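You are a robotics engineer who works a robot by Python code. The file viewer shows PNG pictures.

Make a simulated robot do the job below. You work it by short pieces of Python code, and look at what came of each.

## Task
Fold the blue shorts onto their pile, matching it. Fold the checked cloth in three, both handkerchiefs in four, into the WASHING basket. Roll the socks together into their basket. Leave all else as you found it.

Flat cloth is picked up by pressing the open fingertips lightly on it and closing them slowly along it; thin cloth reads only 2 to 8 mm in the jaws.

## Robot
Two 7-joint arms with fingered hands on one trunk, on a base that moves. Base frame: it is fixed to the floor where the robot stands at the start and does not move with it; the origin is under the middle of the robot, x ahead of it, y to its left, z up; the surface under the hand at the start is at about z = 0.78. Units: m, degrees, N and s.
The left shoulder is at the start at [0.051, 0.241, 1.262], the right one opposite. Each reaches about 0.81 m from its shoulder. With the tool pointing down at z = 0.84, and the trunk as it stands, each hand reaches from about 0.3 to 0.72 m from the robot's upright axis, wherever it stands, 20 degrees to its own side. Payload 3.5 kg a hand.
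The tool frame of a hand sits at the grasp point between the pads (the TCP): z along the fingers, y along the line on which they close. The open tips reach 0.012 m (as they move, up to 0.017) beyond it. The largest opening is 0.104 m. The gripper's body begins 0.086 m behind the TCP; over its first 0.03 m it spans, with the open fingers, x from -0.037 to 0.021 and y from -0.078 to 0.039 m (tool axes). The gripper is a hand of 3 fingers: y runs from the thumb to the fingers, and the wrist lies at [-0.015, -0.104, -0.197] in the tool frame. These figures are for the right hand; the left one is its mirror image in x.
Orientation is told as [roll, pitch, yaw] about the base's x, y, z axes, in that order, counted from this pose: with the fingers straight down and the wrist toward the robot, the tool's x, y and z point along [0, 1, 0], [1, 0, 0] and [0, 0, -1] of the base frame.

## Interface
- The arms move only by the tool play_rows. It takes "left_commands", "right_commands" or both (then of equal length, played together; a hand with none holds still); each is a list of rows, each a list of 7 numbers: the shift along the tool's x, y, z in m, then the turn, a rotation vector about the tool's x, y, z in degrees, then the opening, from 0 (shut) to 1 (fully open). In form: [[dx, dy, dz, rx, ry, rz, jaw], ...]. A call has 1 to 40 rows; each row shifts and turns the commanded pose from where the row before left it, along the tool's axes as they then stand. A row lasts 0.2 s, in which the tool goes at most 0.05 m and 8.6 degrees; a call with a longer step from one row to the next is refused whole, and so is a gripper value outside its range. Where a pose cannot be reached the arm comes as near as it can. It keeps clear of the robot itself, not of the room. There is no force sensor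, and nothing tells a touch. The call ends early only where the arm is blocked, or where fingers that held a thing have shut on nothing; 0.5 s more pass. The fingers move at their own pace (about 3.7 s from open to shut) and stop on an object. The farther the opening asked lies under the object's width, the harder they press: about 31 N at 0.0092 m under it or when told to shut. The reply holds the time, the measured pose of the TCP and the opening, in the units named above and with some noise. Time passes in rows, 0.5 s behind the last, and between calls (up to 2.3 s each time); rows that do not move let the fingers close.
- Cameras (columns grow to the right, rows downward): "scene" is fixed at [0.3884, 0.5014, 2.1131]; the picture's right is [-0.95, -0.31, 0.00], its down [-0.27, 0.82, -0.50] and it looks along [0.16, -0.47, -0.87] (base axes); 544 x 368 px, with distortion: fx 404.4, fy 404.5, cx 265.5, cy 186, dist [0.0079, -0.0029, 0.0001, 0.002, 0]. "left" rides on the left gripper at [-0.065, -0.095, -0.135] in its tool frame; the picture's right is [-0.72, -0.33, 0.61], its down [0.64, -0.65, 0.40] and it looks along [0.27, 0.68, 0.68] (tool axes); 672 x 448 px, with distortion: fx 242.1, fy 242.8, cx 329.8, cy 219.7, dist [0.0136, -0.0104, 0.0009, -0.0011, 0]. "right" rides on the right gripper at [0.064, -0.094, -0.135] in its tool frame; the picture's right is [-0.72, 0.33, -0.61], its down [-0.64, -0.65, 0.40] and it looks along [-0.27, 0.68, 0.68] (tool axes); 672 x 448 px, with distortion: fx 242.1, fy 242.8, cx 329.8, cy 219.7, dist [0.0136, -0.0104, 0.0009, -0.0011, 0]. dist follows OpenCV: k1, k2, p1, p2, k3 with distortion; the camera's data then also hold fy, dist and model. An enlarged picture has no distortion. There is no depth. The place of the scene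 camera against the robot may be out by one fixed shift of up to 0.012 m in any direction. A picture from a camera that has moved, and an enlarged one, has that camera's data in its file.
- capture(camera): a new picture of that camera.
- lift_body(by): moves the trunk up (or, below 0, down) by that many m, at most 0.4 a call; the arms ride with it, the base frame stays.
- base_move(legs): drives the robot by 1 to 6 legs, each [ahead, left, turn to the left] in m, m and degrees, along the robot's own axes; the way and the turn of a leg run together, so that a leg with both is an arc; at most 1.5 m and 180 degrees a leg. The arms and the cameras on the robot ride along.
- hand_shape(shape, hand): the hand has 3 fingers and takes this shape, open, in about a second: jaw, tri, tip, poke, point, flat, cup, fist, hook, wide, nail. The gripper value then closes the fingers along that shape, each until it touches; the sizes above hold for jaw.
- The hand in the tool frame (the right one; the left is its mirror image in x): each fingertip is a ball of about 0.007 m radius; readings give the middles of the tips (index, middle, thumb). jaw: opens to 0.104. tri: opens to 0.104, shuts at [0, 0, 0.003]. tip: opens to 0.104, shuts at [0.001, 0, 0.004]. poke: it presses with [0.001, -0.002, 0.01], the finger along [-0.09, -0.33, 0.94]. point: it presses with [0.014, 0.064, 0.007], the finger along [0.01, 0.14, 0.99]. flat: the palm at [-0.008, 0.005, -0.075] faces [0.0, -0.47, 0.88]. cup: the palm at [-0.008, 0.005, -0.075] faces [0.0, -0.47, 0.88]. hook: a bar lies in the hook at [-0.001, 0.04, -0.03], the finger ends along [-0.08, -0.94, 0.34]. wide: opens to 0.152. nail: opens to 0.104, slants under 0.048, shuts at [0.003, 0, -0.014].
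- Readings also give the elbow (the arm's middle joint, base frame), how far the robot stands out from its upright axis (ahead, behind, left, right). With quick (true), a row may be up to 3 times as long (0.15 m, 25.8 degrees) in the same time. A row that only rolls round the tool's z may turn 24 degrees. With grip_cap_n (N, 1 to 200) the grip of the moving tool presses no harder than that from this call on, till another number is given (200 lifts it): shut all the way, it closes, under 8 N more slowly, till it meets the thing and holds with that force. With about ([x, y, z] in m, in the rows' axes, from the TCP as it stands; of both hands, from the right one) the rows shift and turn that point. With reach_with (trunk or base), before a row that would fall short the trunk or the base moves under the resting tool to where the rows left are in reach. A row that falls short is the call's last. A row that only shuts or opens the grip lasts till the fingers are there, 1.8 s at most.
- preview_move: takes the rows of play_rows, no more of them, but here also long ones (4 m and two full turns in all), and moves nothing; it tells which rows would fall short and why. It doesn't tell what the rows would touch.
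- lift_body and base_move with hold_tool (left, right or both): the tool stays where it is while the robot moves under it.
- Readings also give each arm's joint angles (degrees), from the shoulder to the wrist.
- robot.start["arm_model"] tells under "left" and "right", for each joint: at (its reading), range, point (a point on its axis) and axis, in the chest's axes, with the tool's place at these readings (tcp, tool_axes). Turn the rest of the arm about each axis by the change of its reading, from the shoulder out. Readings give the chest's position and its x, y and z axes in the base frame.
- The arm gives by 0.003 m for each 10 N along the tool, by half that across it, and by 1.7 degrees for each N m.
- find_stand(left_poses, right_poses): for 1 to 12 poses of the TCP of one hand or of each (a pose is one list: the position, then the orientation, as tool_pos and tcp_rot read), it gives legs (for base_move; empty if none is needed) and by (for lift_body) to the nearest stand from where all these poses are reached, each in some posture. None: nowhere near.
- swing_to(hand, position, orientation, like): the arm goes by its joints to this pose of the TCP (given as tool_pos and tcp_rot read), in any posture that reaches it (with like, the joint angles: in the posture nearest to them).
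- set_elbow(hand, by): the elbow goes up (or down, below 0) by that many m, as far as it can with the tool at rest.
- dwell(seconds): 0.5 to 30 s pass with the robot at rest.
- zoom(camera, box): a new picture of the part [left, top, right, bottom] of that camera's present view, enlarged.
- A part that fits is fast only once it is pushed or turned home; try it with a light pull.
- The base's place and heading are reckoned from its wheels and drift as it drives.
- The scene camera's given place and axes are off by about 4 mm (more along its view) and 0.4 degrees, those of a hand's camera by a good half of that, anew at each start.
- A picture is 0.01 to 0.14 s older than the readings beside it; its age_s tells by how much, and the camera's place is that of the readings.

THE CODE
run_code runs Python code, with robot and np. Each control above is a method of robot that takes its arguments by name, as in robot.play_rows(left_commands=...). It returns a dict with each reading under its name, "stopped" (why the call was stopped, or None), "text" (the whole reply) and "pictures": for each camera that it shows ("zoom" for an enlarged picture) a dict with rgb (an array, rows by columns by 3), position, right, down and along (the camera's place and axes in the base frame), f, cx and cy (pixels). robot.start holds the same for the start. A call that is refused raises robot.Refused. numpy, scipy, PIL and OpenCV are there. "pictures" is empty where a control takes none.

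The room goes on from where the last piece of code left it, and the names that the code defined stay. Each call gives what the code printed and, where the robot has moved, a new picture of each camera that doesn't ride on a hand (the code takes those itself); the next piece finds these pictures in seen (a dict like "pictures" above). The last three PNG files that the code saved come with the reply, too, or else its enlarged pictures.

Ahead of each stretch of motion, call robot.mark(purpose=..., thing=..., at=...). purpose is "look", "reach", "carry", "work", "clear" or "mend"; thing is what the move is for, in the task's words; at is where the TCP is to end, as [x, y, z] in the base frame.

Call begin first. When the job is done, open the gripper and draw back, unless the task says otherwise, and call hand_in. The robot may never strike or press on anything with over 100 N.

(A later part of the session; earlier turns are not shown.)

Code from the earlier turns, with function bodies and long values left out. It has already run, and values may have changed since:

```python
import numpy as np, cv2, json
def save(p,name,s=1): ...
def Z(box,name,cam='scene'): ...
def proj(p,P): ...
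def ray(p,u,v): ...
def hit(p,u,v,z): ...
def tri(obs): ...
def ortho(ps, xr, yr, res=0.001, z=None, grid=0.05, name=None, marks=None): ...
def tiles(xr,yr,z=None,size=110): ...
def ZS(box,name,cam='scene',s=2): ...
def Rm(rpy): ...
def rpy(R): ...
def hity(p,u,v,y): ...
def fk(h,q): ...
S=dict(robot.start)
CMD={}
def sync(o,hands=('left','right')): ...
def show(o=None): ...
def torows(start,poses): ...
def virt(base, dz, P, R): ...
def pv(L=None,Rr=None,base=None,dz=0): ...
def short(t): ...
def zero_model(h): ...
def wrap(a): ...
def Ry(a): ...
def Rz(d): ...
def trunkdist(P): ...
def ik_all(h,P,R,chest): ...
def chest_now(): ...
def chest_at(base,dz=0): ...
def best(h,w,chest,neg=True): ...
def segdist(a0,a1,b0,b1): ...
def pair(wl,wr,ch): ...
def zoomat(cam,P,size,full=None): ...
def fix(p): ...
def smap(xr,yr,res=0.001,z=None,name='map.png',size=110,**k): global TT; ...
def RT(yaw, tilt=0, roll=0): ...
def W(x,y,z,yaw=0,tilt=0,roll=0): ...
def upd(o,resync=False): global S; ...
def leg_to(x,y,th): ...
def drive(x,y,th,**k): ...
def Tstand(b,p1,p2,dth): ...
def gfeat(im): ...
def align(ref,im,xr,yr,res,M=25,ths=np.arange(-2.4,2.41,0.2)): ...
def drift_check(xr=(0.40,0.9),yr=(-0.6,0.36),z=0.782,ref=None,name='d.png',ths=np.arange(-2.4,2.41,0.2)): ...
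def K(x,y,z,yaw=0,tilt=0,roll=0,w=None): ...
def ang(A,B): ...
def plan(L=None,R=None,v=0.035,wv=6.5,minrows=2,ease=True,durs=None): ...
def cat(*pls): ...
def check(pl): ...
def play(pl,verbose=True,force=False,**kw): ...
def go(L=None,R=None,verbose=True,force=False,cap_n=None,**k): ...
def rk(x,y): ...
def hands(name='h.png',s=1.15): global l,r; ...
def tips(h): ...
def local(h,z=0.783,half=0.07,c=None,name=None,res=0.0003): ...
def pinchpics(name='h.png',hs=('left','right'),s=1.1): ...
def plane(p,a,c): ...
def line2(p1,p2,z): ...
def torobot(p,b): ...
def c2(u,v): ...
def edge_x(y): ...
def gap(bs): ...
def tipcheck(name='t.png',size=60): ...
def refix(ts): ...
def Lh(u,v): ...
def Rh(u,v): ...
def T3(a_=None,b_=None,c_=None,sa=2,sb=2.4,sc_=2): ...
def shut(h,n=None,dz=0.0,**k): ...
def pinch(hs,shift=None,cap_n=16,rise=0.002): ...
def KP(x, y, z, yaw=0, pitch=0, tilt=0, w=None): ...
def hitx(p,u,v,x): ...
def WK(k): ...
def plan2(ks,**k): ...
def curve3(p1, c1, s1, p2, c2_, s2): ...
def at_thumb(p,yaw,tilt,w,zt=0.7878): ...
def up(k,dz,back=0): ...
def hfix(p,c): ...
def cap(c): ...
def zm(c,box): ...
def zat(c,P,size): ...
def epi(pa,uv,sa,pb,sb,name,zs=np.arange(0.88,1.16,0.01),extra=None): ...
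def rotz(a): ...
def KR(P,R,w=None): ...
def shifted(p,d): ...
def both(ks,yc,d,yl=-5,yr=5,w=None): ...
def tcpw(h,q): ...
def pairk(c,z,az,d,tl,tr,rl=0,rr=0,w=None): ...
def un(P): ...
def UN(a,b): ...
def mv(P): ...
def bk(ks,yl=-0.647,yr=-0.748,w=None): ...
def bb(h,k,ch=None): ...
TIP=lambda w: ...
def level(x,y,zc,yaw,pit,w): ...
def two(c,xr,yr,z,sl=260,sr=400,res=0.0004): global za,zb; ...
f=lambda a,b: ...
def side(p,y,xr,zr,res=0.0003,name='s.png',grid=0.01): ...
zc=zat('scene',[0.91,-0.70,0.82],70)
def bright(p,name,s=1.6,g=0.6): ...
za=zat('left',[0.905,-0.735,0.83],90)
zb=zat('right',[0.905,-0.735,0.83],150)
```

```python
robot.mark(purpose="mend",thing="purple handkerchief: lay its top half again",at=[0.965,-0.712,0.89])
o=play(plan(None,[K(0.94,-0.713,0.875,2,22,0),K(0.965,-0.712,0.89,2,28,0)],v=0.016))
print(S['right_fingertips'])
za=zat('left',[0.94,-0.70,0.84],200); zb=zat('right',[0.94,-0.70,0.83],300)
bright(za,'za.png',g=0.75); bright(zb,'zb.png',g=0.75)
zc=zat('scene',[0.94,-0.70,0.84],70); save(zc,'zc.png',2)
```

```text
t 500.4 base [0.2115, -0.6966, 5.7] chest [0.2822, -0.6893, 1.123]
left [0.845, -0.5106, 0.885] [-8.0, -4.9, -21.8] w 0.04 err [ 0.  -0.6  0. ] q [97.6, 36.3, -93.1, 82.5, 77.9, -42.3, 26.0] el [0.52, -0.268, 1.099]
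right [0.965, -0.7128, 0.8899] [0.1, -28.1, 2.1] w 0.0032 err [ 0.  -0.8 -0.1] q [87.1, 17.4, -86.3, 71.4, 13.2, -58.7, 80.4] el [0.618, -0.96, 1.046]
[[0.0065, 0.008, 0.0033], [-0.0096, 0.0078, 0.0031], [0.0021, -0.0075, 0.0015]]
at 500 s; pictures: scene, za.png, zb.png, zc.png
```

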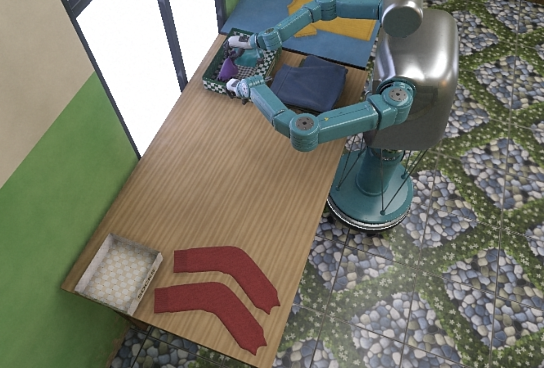

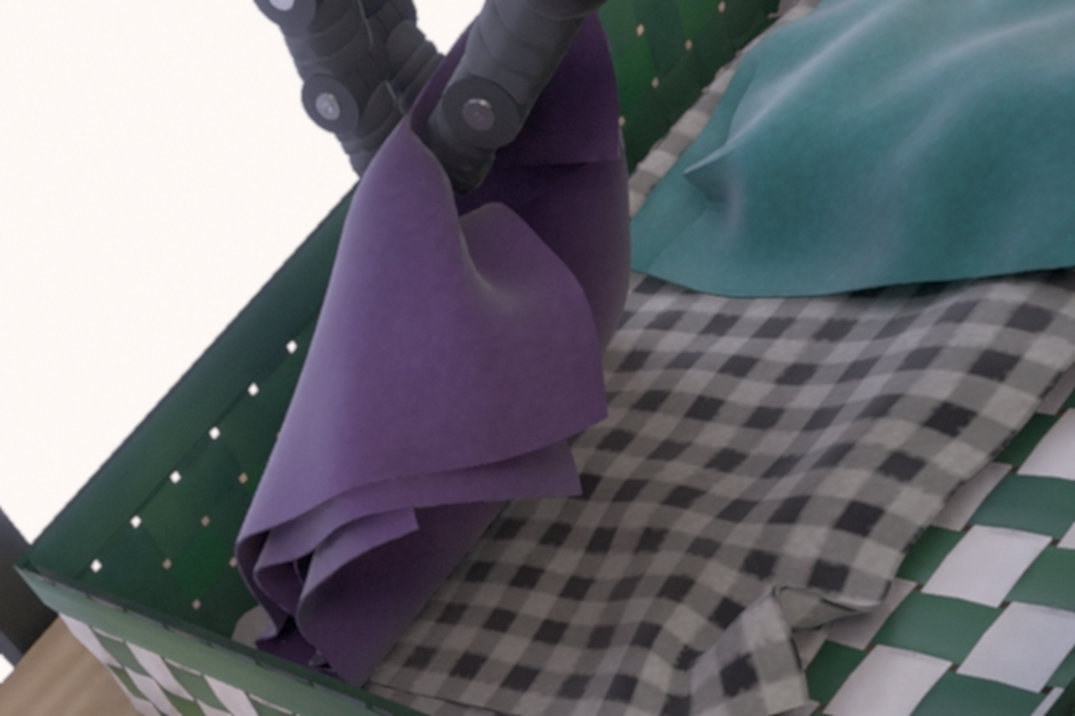

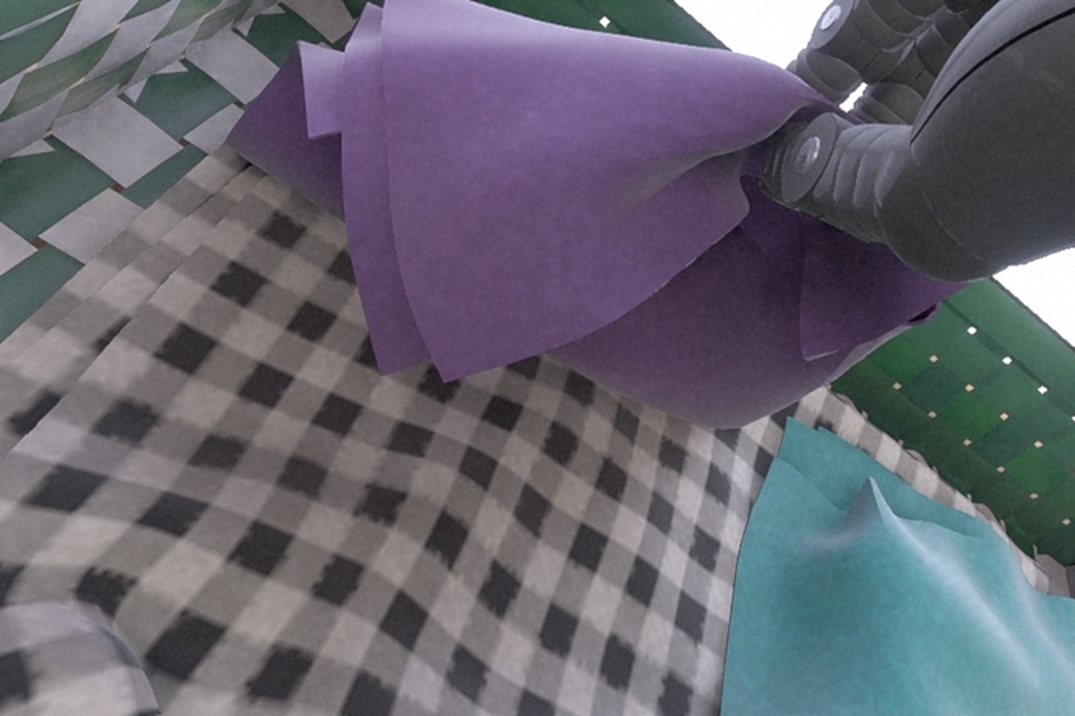

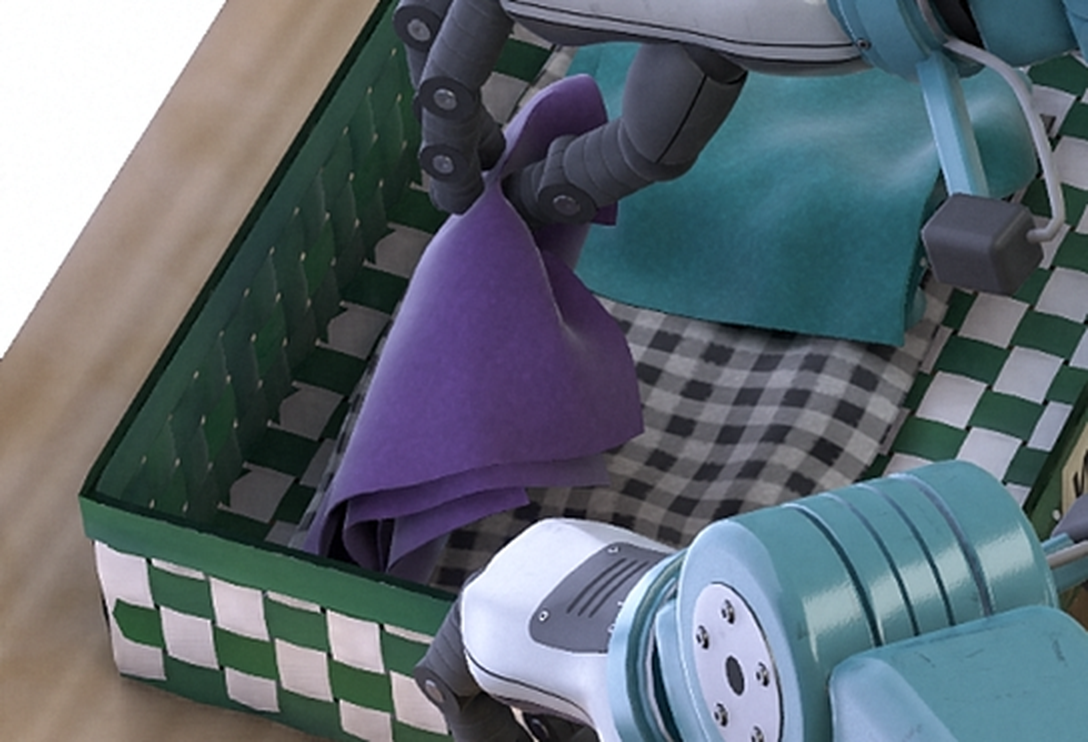

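```python
robot.mark(purpose="mend",thing="purple handkerchief: hang it out to lay it again",at=[0.875,-0.74,1.11])
R=[K(0.945,-0.718,0.96,2,26,3),K(0.895,-0.735,1.06,5,20,8),K(0.875,-0.74,1.11,8,18,10)]
L=[K(0.84,-0.52,0.92,-20,6,-15),K(0.83,-0.545,1.0,-15,10,-35),K(0.825,-0.56,1.05,-12,12,-48,w=0.036)]
pl=plan(L,R,v=0.032); print(check(pl),bb('right',R[-1]),bb('left',L[-1]))
o=play(pl)
print(S['right_fingertips'])
za=zat('left',[0.86,-0.71,1.05],260); zb=zat('right',[0.86,-0.71,1.04],300)
bright(za,'za.png',g=0.75); bright(zb,'zb.png',g=0.75)
zc=zat('scene',[0.86,-0.70,1.04],75); bright(zc,'zc.png',2,0.8)
```

```text
(10, 'every row is in reach') (49.6, [118, 35, -87, 94, 61, -65, 66]) (57.2, [77, 35, -45, 87, 89, -54, 30])
t 503.1 base [0.2115, -0.6966, 5.7] chest [0.2823, -0.6893, 1.123]
left [0.8257, -0.5603, 1.0502] [-48.0, -12.0, -12.1] w 0.0362 err [ 0.7 -0.3  0.2] q [94.8, 42.9, -74.3, 86.5, 108.4, -37.4, 26.3] el [0.497, -0.24, 1.098]
right [0.8749, -0.7408, 1.1101] [9.7, -18.2, 8.1] w 0.0032 err [-0.1 -0.8  0.1] q [108.0, 33.1, -72.0, 93.9, 54.8, -73.5, 60.6] el [0.604, -1.041, 1.157]
[[0.0065, 0.008, 0.0033], [-0.0096, 0.0078, 0.0031], [0.0021, -0.0075, 0.0015]]
at 503 s; pictures: scene, za.png, zb.png, zc.png
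```

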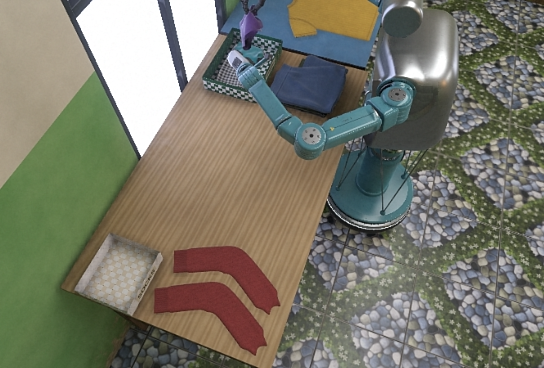

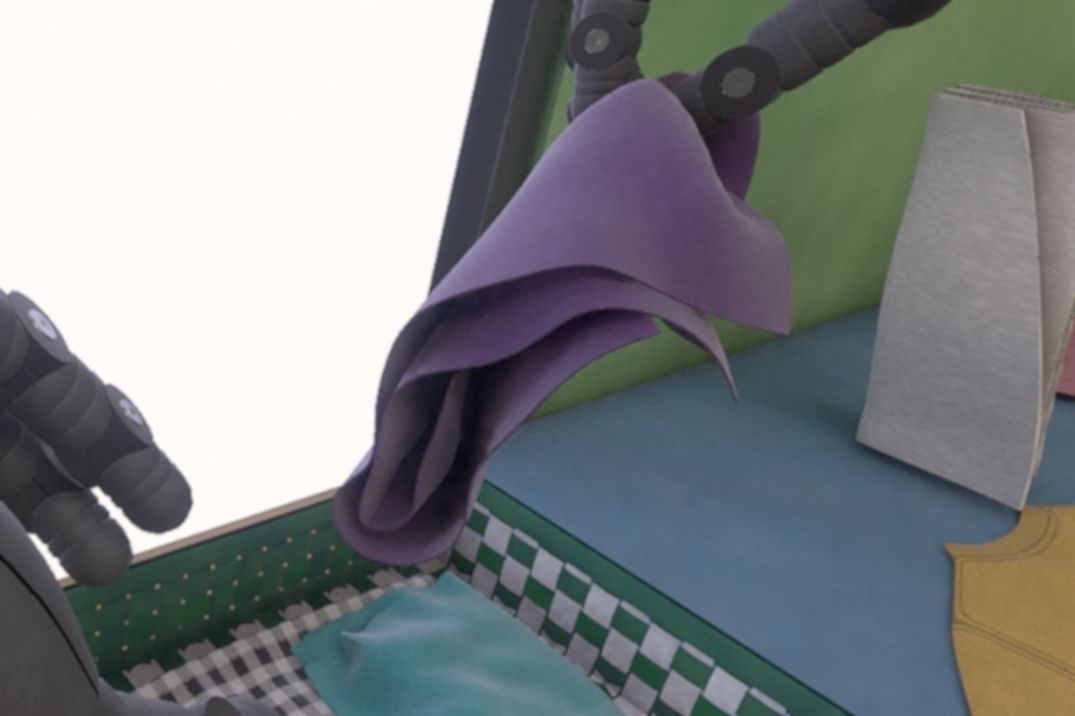

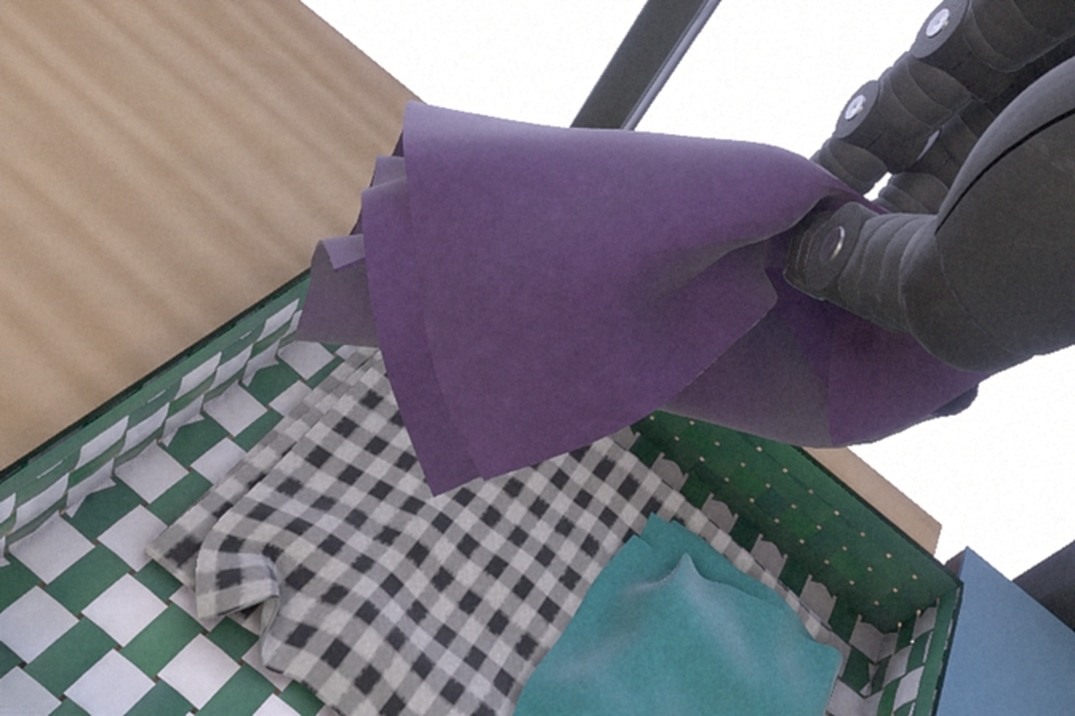

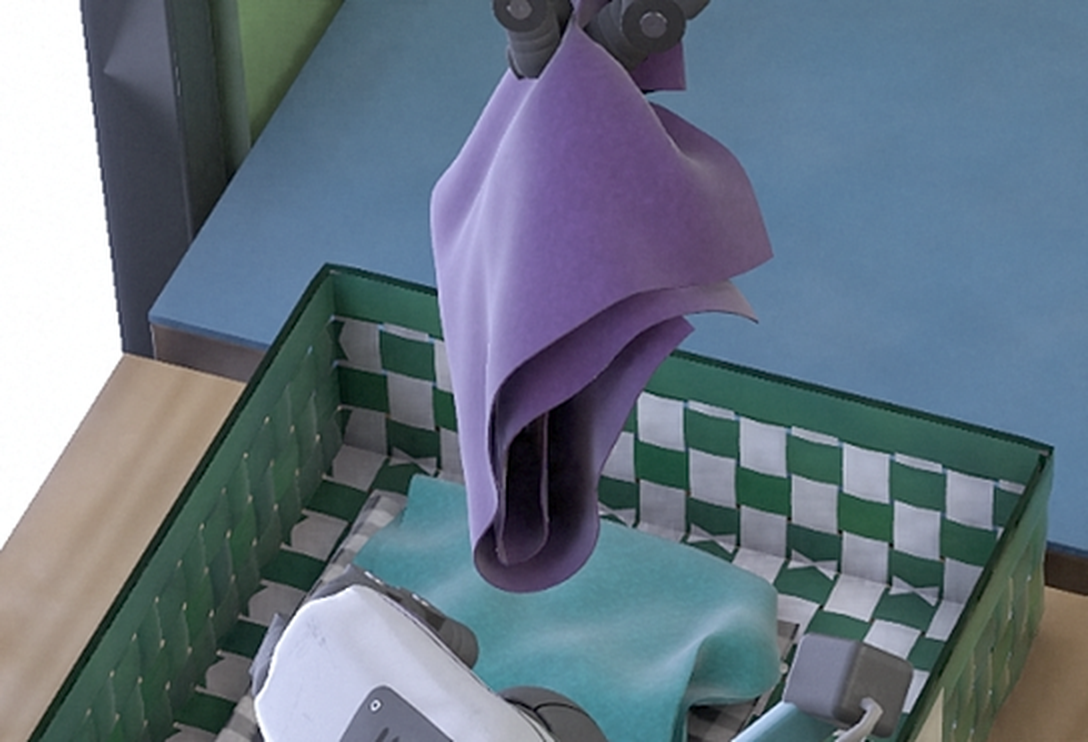

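```python
f=lambda a,b,c:T3(a,b,c,sa=1.6,sb=1.6,sc_=2)
Co=f((789,334),(483,478),None); Ci=f((737,402),(433,496),None); Cl=f((660,331),(335,270),None)
print(Co,Ci,Cl)
print(f((789,334),(483,478),(772,257)),f((737,402),(433,496),(758,322)))
print('outer side edge'); print(curve3(zb,[(458,430),(432,350),(412,230),(405,105)],1.6,za,[(789,334),(720,315),(660,288),(590,265),(520,275),(430,305)],1.6))
print('inner side edge'); print(curve3(zb,[(410,435),(380,350),(365,240),(364,192)],1.6,za,[(737,402),(715,360),(680,325),(640,310),(590,312),(540,340),(480,365),(410,378)],1.6))
print('outer end edge'); print(curve3(zb,[(550,458),(640,420),(710,365),(776,297)],1.6,za,[(789,334),(790,290),(785,240),(765,215),(735,195)],1.6))
```

```text
(array([ 0.8104, -0.7153,  1.0787]), array([0.6, 0.6])) (array([ 0.8132, -0.7106,  1.0611]), array([0.6, 0.6])) (array([ 0.8191, -0.677 ,  1.0834]), array([0.4, 0.4]))
(array([ 0.8094, -0.7157,  1.0797]), array([1.4, 1.1, 1.9])) (array([ 0.8119, -0.7109,  1.0622]), array([1.5, 1.2, 2.1]))
outer side edge
[[ 0.8135 -0.7077  1.0804  0.0383]
 [ 0.8188 -0.6966  1.0838  0.0474]
 [ 0.8287 -0.6811  1.0899  0.0515]
 [ 0.8573 -0.657   1.079   0.0201]]
inner side edge
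[[ 0.8145 -0.7018  1.0696  0.0067]
 [ 0.8168 -0.6902  1.0787  0.0794]
 [ 0.8255 -0.6763  1.0852  0.0298]
 [ 0.8442 -0.6635  1.0689  0.0148]]
outer end edge
[[ 0.8155 -0.7213  1.0857  0.04  ]
 [ 0.8237 -0.7287  1.0941  0.0357]
 [ 0.8365 -0.7329  1.0984  0.005 ]
 [ 0.8457 -0.7362  1.1025  5.8844]]
at 503 s; pictures: none, as the robot has not moved
```

```python
for x in (0.85,0.875):
  for (yaw,t,rr) in [(-10,5,25),(-10,10,30),(-20,10,30),(-20,5,35),(0,5,30)]:
    print('R',x,yaw,t,rr,bb('right',K(x,-0.745,1.13,yaw,t,rr)))
for yaw in (-10,-25):
  for t in (70,80,90):
    print('L',yaw,t,[bb('left',K(x,y,1.11,yaw,t,0)) for x,y in ((0.77,-0.68),(0.83,-0.70))])
```

```text
R 0.85 -10 5 25 (44.6, [125, 36, -90, 93, 74, -70, 86])
R 0.85 -10 10 30 (43.8, [124, 40, -91, 100, 67, -64, 92])
R 0.85 -20 10 30 (42.1, [128, 36, -95, 101, 63, -71, 105])
R 0.85 -20 5 35 (43.4, [127, 39, -94, 101, 67, -67, 105])
R 0.85 0 5 30 (51.4, [119, 40, -83, 92, 79, -63, 72])
R 0.875 -10 5 25 (45.5, [125, 33, -91, 86, 75, -68, 81])
R 0.875 -10 10 30 (49.3, [118, 37, -84, 94, 65, -66, 86])
R 0.875 -20 10 30 (44.7, [125, 34, -92, 95, 62, -70, 100])
R 0.875 -20 5 35 (46.8, [123, 36, -91, 94, 66, -67, 101])
R 0.875 0 5 30 (51.7, [118, 37, -84, 85, 80, -61, 68])
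L -10 70 [(22.0, [47, 1, -48, 122, -37, -57, 42]), (37.4, [92, 14, -88, 107, -26, -76, 92])]
L -10 80 [(25.5, [43, 3, -49, 119, -53, -46, 56]), (36.8, [89, 14, -91, 103, -41, -76, 99])]
code216:2: UserWarning: Gimbal lock detected. Setting third angle to zero since it is not possible to uniquely determine all angles.
  b=best(h,WK(k),chest_now() if ch is None else ch); return (round(float(b[0]),1), None if b[1] is None else np.round(b[1][:7]).astype(int).tolist())
code216:2: UserWarning: Gimbal lock detected. Setting third angle to zero since it is not possible to uniquely determine all angles.
  b=best(h,WK(k),chest_now() if ch is None else ch); return (round(float(b[0]),1), None if b[1] is None else np.round(b[1][:7]).astype(int).tolist())
L -10 90 [(31.3, [47, 8, -56, 113, -74, -46, 80]), (35.3, [84, 12, -91, 97, -57, -75, 105])]
L -25 70 [(20.5, [39, -2, -32, 124, -4, -42, 15]), (36.1, [63, 13, -53, 108, -22, -40, 61])]
L -25 80 [(24.1, [36, 2, -35, 120, -19, -25, 30]), (39.9, [68, 18, -65, 104, -49, -41, 92])]
code216:2: UserWarning: Gimbal lock detected. Setting third angle to zero since it is not possible to uniquely determine all angles.
  b=best(h,WK(k),chest_now() if ch is None else ch); return (round(float(b[0]),1), None if b[1] is None else np.round(b[1][:7]).astype(int).tolist())
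code216:2: UserWarning: Gimbal lock detected. Setting third angle to zero since it is not possible to uniquely determine all angles.
  b=best(h,WK(k),chest_now() if ch is None else ch); return (round(float(b[0]),1), None if b[1] is None else np.round(b[1][:7]).astype(int).tolist())
L -25 90 [(30.1, [39, 8, -42, 114, -70, -19, 84]), (42.6, [84, 20, -90, 98, -64, -60, 121])]
at 503 s; pictures: none, as the robot has not moved
```

```python
robot.mark(purpose="mend",thing="purple handkerchief: take the top half's corners",at=[0.765,-0.655,1.10])
R=[K(0.877,-0.742,1.12,-2,12,18),K(0.878,-0.745,1.13,-12,6,26)]
L=[K(0.775,-0.585,1.075,-18,42,-32,w=0.045),K(0.76,-0.648,1.10,-25,70,-12,w=0.05)]
pl=plan(L,R,v=0.03); print(check(pl))
o=play(pl)
print(S['right_fingertips'])
za=zat('left',[0.84,-0.70,1.10],300); zb=zat('right',[0.85,-0.70,1.09],300)
bright(za,'za.png',g=0.75); bright(zb,'zb.png',g=0.75)
zc=zat('scene',[0.84,-0.69,1.09],75); bright(zc,'zc.png',2,0.8)
```

```text
(12, 'every row is in reach')
t 505.8 base [0.2115, -0.6966, 5.7] chest [0.2824, -0.6894, 1.1226]
left [0.7606, -0.6483, 1.1008] [-12.4, -69.9, -24.3] w 0.0484 err [ 0.6 -0.3  0.8] q [56.4, 31.0, -48.8, 124.6, -10.5, -31.5, 64.7] el [0.466, -0.292, 0.94]
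right [0.8784, -0.746, 1.1303] [26.2, -6.1, -12.0] w 0.0032 err [ 0.4 -1.   0.3] q [108.2, 30.8, -66.5, 87.6, 59.3, -81.4, 78.3] el [0.607, -1.031, 1.161]
[[0.0062, 0.007, 0.0042], [-0.0096, 0.0078, 0.0031], [0.0004, -0.0077, 0.0021]]
at 506 s; pictures: scene, za.png, zb.png, zc.png
```

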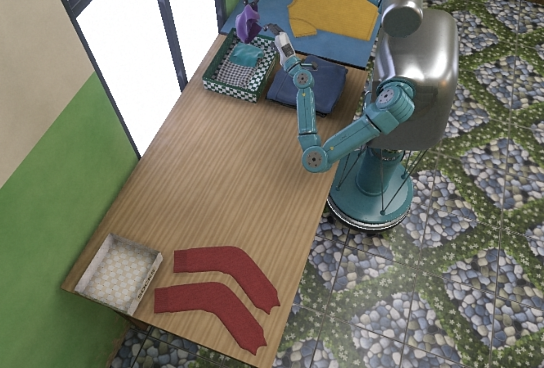

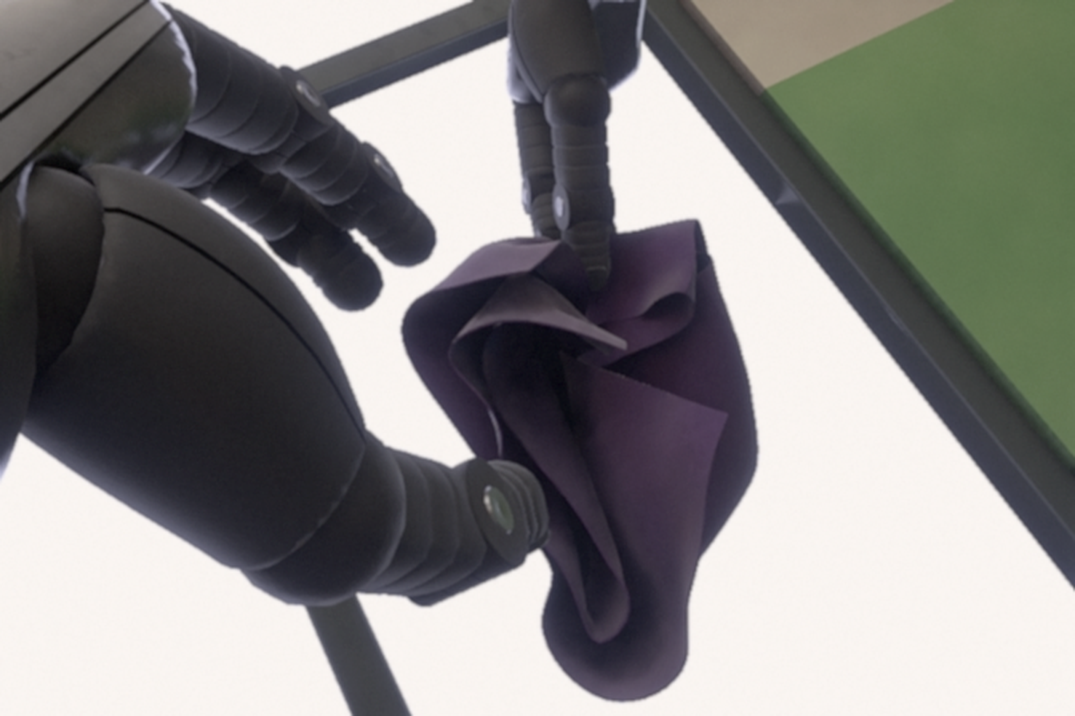

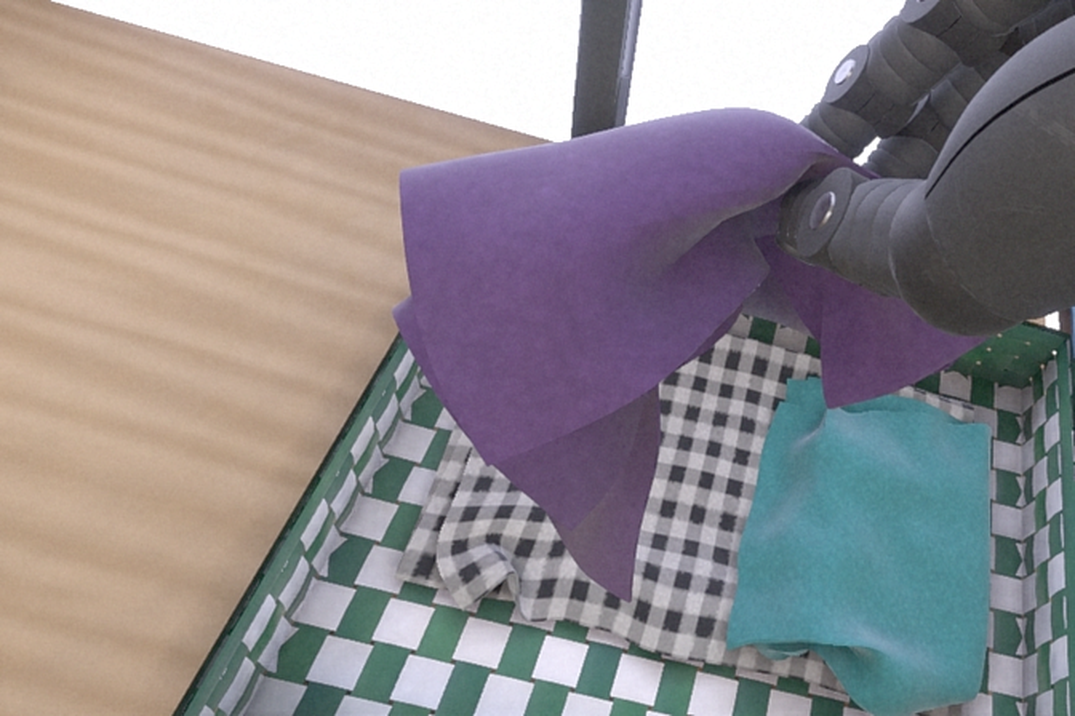

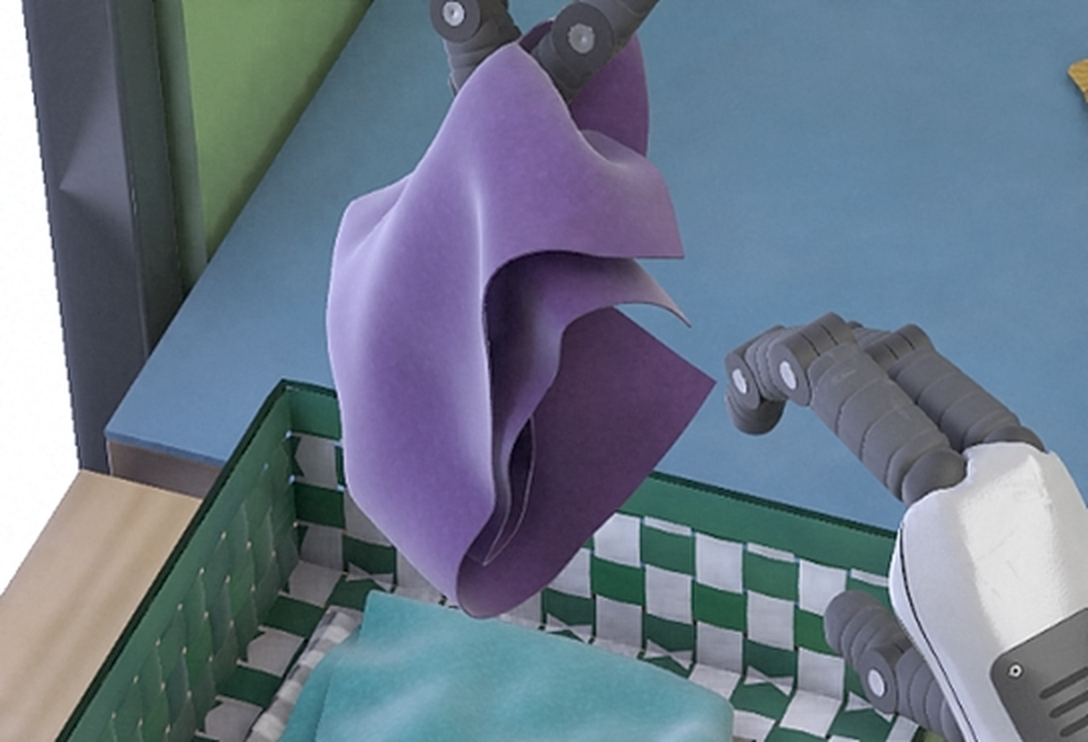

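```python
print('outer',f((530,272),(495,465),(683,258)),f((530,272),(495,465),None))
print('inner',f((627,346),(567,538),(691,327)),f((627,346),(567,538),None))
print('lower',f((727,413),(629,600),(716,381)))
print('lower kink',f((562,354),None,(610,307)))
print('outer side edge'); print(curve3(zc,[(640,258),(590,255),(540,252),(500,265)],2,za,[(530,272),(480,280),(440,290),(410,308),(402,330),(420,380)],1.6))
print('inner side edge'); print(curve3(zc,[(675,311),(645,303),(610,305),(570,325)],2,za,[(627,346),(585,335),(545,323),(500,322),(465,335),(452,352),(465,385)],1.6))
print('outer end edge'); print(curve3(zb,[(560,437),(630,400),(700,350),(765,280)],1.6,zc,[(683,258),(678,220),(668,185),(645,157),(610,135),(590,128)],2))
```

```text
outer (array([ 0.8175, -0.702 ,  1.1229]), array([1.9, 1.5, 2.7])) (array([ 0.8193, -0.7014,  1.1219]), array([0., 0.]))
inner (array([ 0.819 , -0.7143,  1.0925]), array([1.2, 1.5, 1.9])) (array([ 0.8202, -0.7139,  1.0915]), array([0.6, 0.6]))
lower (array([ 0.8179, -0.728 ,  1.0653]), array([1.5, 2. , 2.7]))
lower kink (array([ 0.8369, -0.7047,  1.1011]), array([1.4, 1.4]))
outer side edge
[[ 0.8251 -0.6986  1.1248  0.0351]
 [ 0.8346 -0.6878  1.1311  0.0372]
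 [ 0.845  -0.6799  1.1353  0.0325]
 [ 0.853  -0.6722  1.135   0.0341]]
inner side edge
[[ 0.8239 -0.7179  1.093   1.727 ]
 [ 0.8321 -0.7205  1.093   0.1969]
 [ 0.8309 -0.6915  1.1144  0.0043]
 [ 0.837  -0.6783  1.1166  0.0339]]
outer end edge
[[ 0.8204 -0.7104  1.1346  0.0016]
 [ 0.8272 -0.7183  1.1355  0.0515]
 [ 0.8377 -0.7265  1.1343  0.0583]
 [ 0.8523 -0.7343  1.132   1.4217]]
at 506 s; pictures: none, as the robot has not moved
```

```python
robot.mark(purpose="mend",thing="purple handkerchief: take the top half's corners",at=[0.838,-0.706,1.111])
L=[K(0.792,-0.686,1.108,-22,76,0,w=0.058),K(0.838,-0.706,1.110,-22,78,0,w=0.058)]
pl=plan(L,None,v=[0.022,0.012]); print(check(pl))
o=play(pl)
print(tips('left'))
za=zat('left',[0.84,-0.70,1.11],220); zb=zat('right',[0.84,-0.70,1.11],250)
bright(za,'za.png',g=0.65); bright(zb,'zb.png',g=0.75)
zc=zat('scene',[0.84,-0.70,1.11],55); bright(zc,'zc.png',2,0.8)
```

```text
(9, 'every row is in reach')
t 508.2 base [0.2115, -0.6966, 5.7] chest [0.2825, -0.6893, 1.1226]
left [0.8386, -0.7064, 1.1102] [-0.6, -77.7, -21.4] w 0.0565 err [ 0.6 -0.4  0.2] q [54.8, 5.2, -47.2, 102.6, -40.6, -31.7, 64.3] el [0.497, -0.42, 0.911]
right [0.8785, -0.7459, 1.1301] [26.1, -6.1, -11.9] w 0.0032 err [ 0.5 -0.9  0.1] q [108.2, 30.8, -66.6, 87.6, 59.3, -81.4, 78.3] el [0.607, -1.031, 1.161]
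[[ 0.8472 -0.7168  1.1453]
 [ 0.8536 -0.7004  1.1451]
 [ 0.8346 -0.7036  1.0745]]
at 508 s; pictures: scene, za.png, zb.png, zc.png
```

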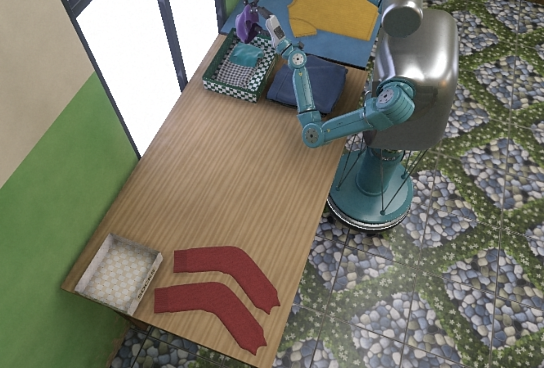

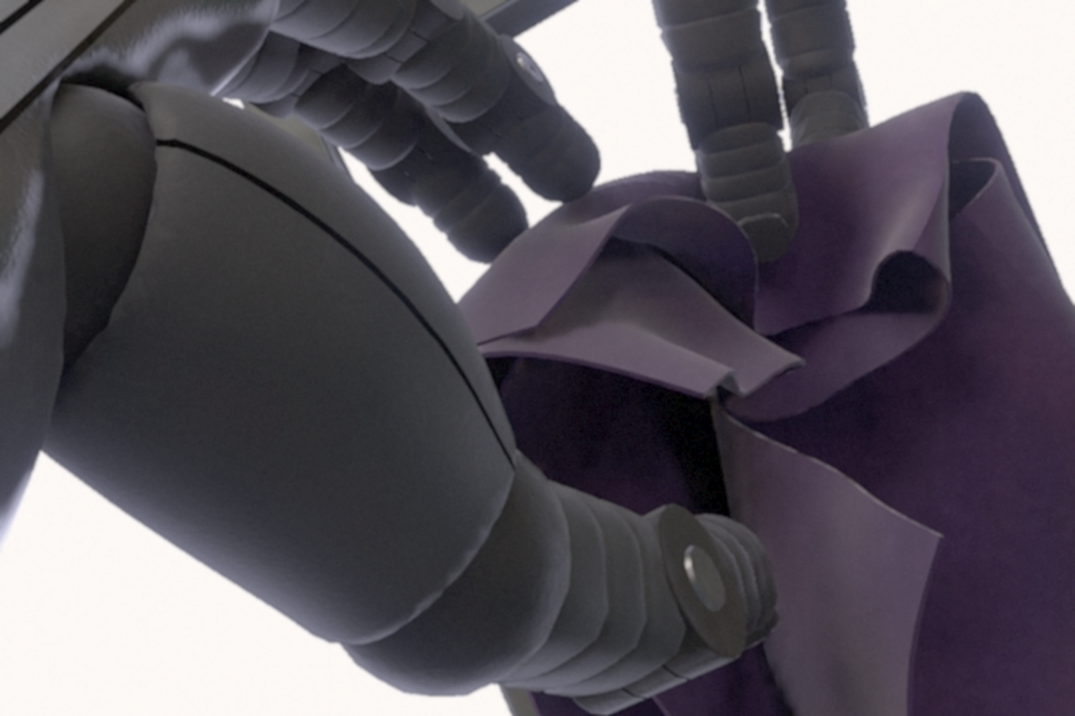

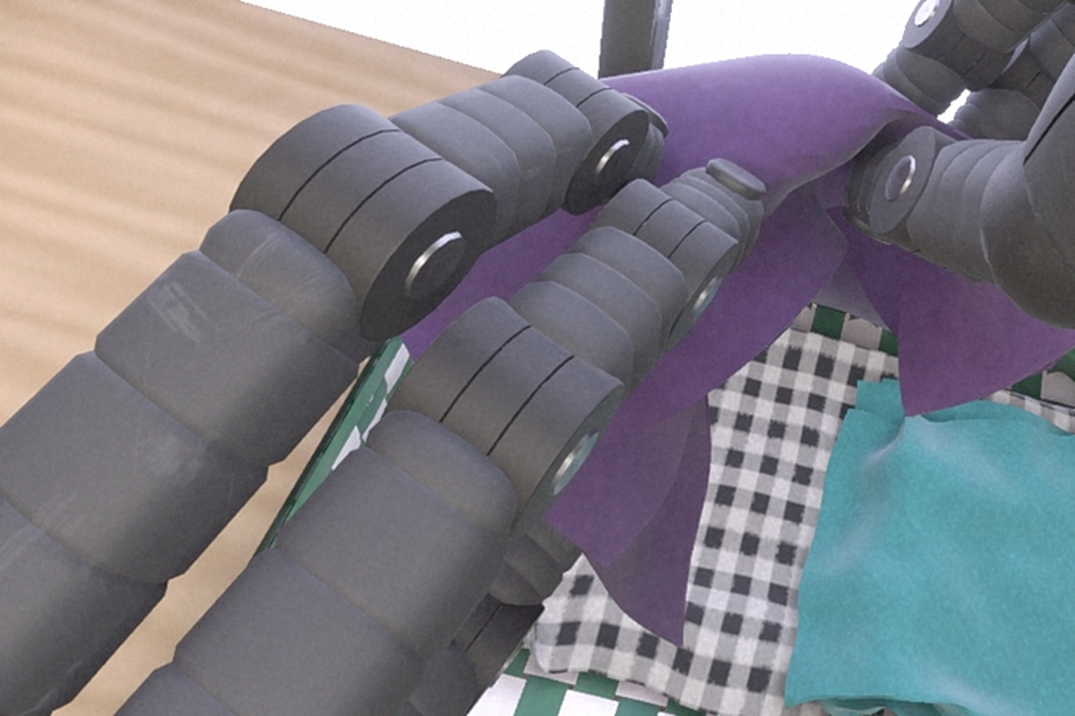

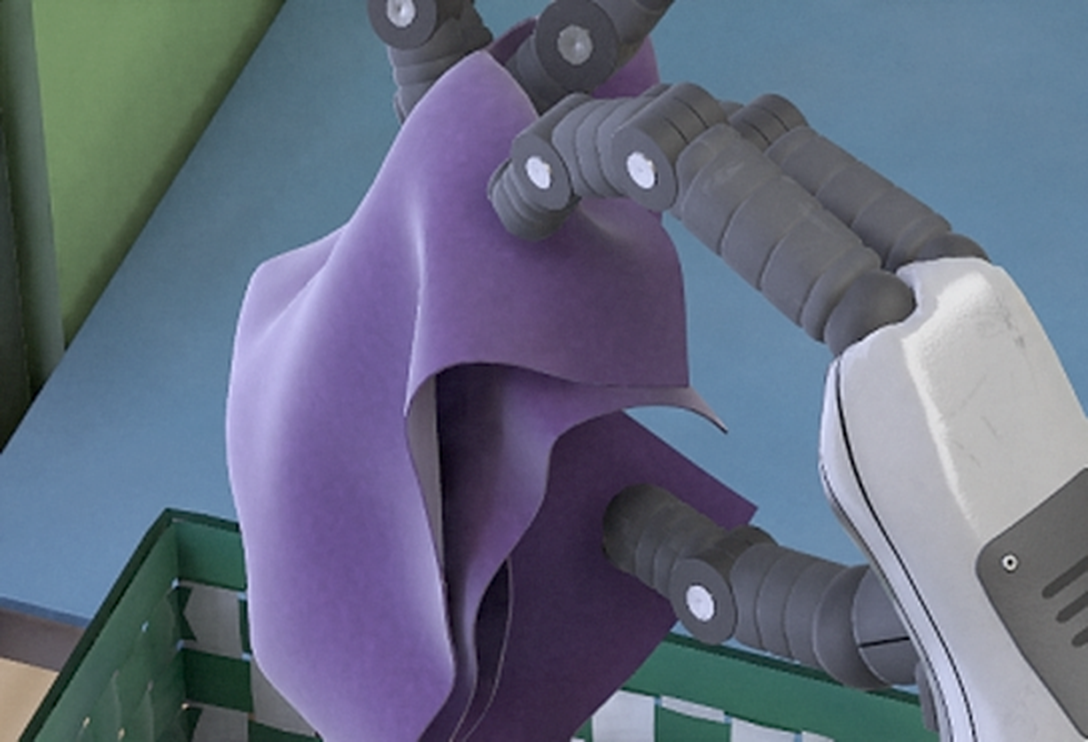

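```python
robot.mark(purpose="mend",thing="purple handkerchief: take the top half's corners",at=[0.835,-0.705,1.118])
k=K(0.835,-0.705,1.118,-22,78,0)
o=go([(k[0],k[1],0.0),(k[0],k[1],0.0)],None,durs=[11,1],ease=False,cap_n=16)
print(S['left_fingertips'])
za=zat('left',[0.84,-0.70,1.11],220); zb=zat('right',[0.84,-0.70,1.11],250)
bright(za,'za.png',g=0.65); bright(zb,'zb.png',g=0.75)
zc=zat('scene',[0.84,-0.70,1.11],55); bright(zc,'zc.png',2,0.8)
```

```text
t 511.7 base [0.2115, -0.6966, 5.7] chest [0.2824, -0.6893, 1.1226]
left [0.8362, -0.7054, 1.1176] [-0.6, -77.7, -21.3] w 0.011 err [ 1.2 -0.4 -0.4] q [55.8, 5.6, -47.5, 103.7, -38.7, -33.1, 63.2] el [0.5, -0.417, 0.915]
right [0.8784, -0.7459, 1.1301] [26.1, -6.1, -11.9] w 0.0032 err [ 0.4 -0.9  0.1] q [108.2, 30.8, -66.6, 87.6, 59.3, -81.4, 78.3] el [0.607, -1.031, 1.16]
[[-0.0054, 0.0089, 0.0033], [0.0112, 0.0107, 0.0024], [-0.0015, -0.0051, -0.0002]]
at 512 s; pictures: scene, za.png, zb.png, zc.png
```

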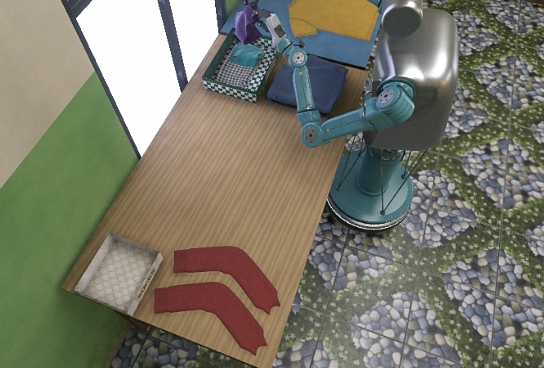

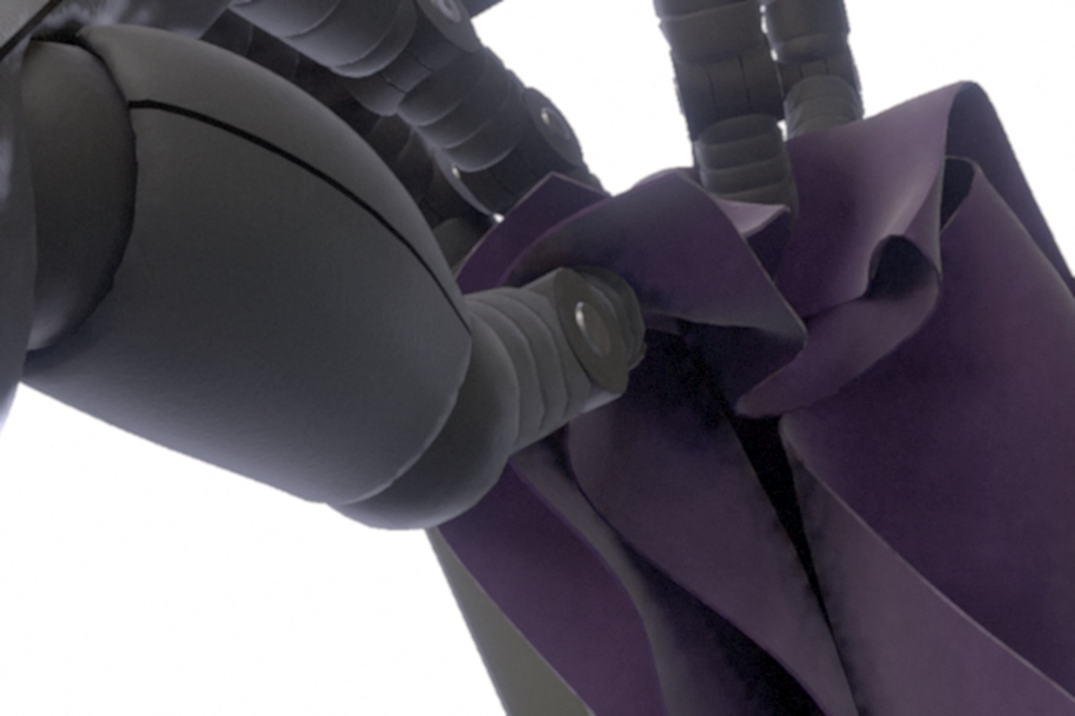

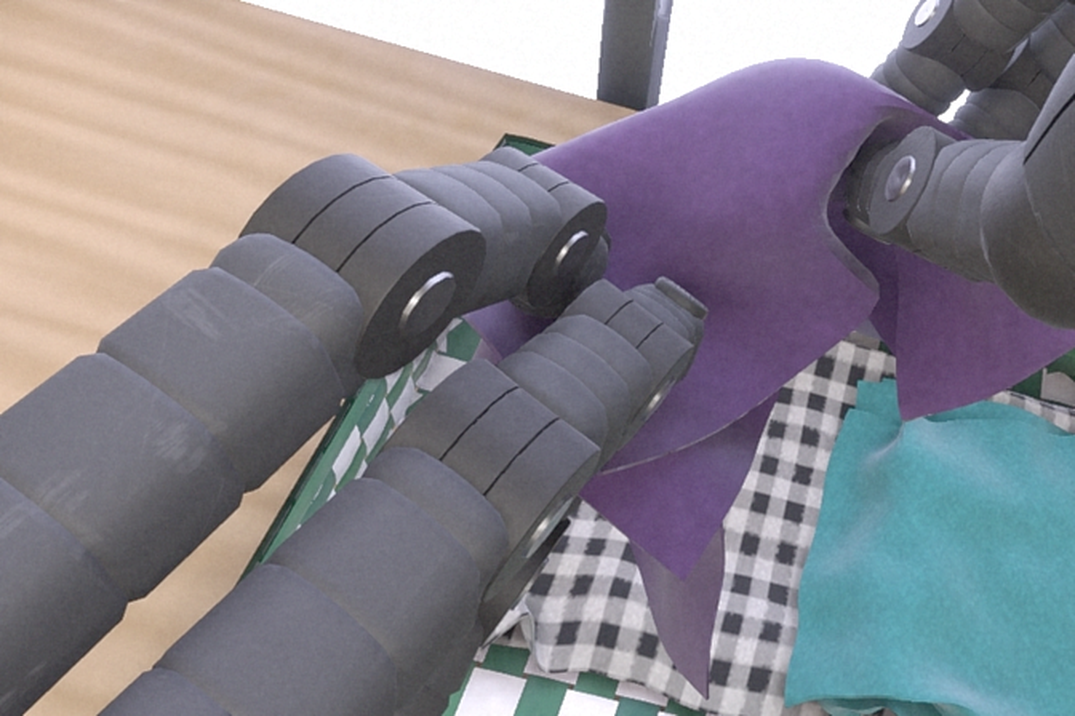

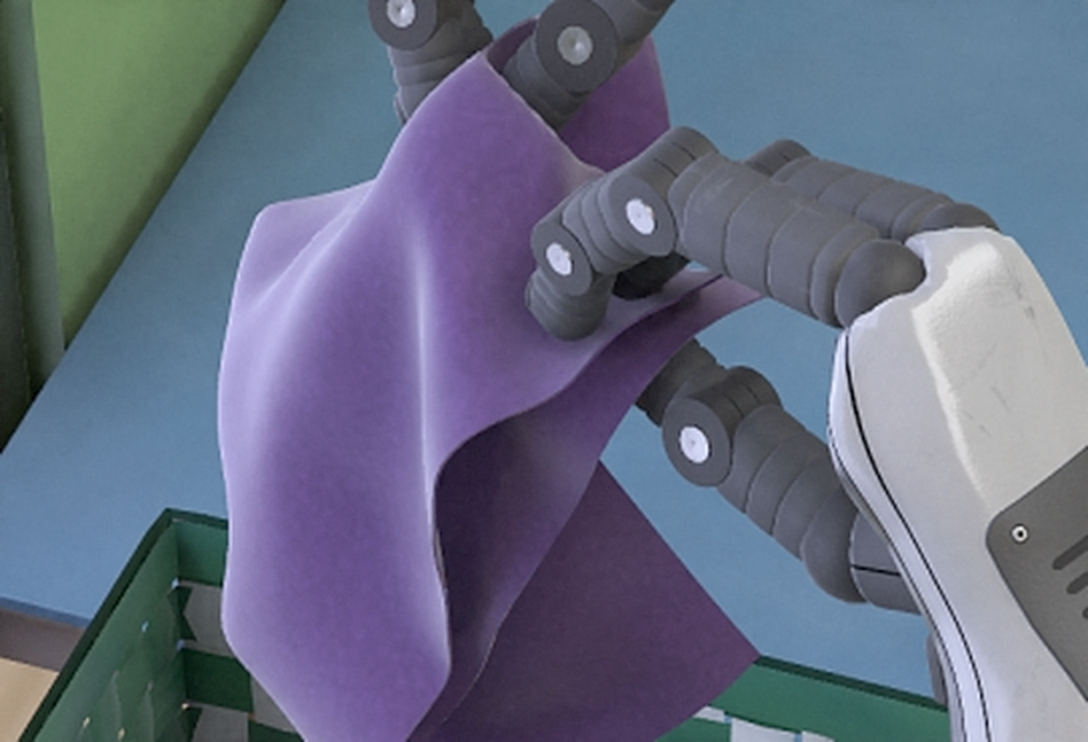

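```python
robot.mark(purpose="mend",thing="purple handkerchief: let the strip hang",at=[0.865,-0.665,1.135])
kl=CMD['left']
L=[(kl[0],kl[1],0.0),K(0.845,-0.685,1.125,-15,55,-18),K(0.865,-0.665,1.135,-5,22,-45)]
R=[K(0.879,-0.749,1.137,-12,6,27,w=0.03),K(0.875,-0.80,1.15,-6,10,42,w=0.034),K(0.862,-0.845,1.12,0,12,55,w=0.034)]
pl=plan(L,R,v=0.025); print(check(pl))
o=play(pl)
print(S['left_fingertips'])
za=zat('left',[0.86,-0.70,1.06],380); zb=zat('right',[0.86,-0.70,1.04],380)
bright(za,'za.png',g=0.7); bright(zb,'zb.png',g=0.75)
zc=zat('scene',[0.86,-0.70,1.02],90); bright(zc,'zc.png',2,0.8)
```

```text
(17, 'every row is in reach')
t 515.6 base [0.2115, -0.6966, 5.7] chest [0.2825, -0.6892, 1.1223]
left [0.8656, -0.665, 1.1359] [-45.4, -22.0, -4.7] w 0.0064 err [0.6 0.  0.9] q [87.6, 18.3, -47.7, 84.2, 60.5, -52.3, 51.2] el [0.558, -0.345, 1.065]
right [0.8615, -0.8461, 1.1205] [54.8, -12.0, 0.1] w 0.0322 err [-0.5 -1.1  0.5] q [83.4, 58.1, -49.1, 96.4, 88.9, -45.1, 51.6] el [0.524, -1.152, 1.08]
[[-0.0063, 0.0091, 0.0036], [0.0118, 0.0087, 0.0024], [-0.0009, -0.006, 0.0013]]
at 518 s; pictures: scene, za.png, zb.png, zc.png
```

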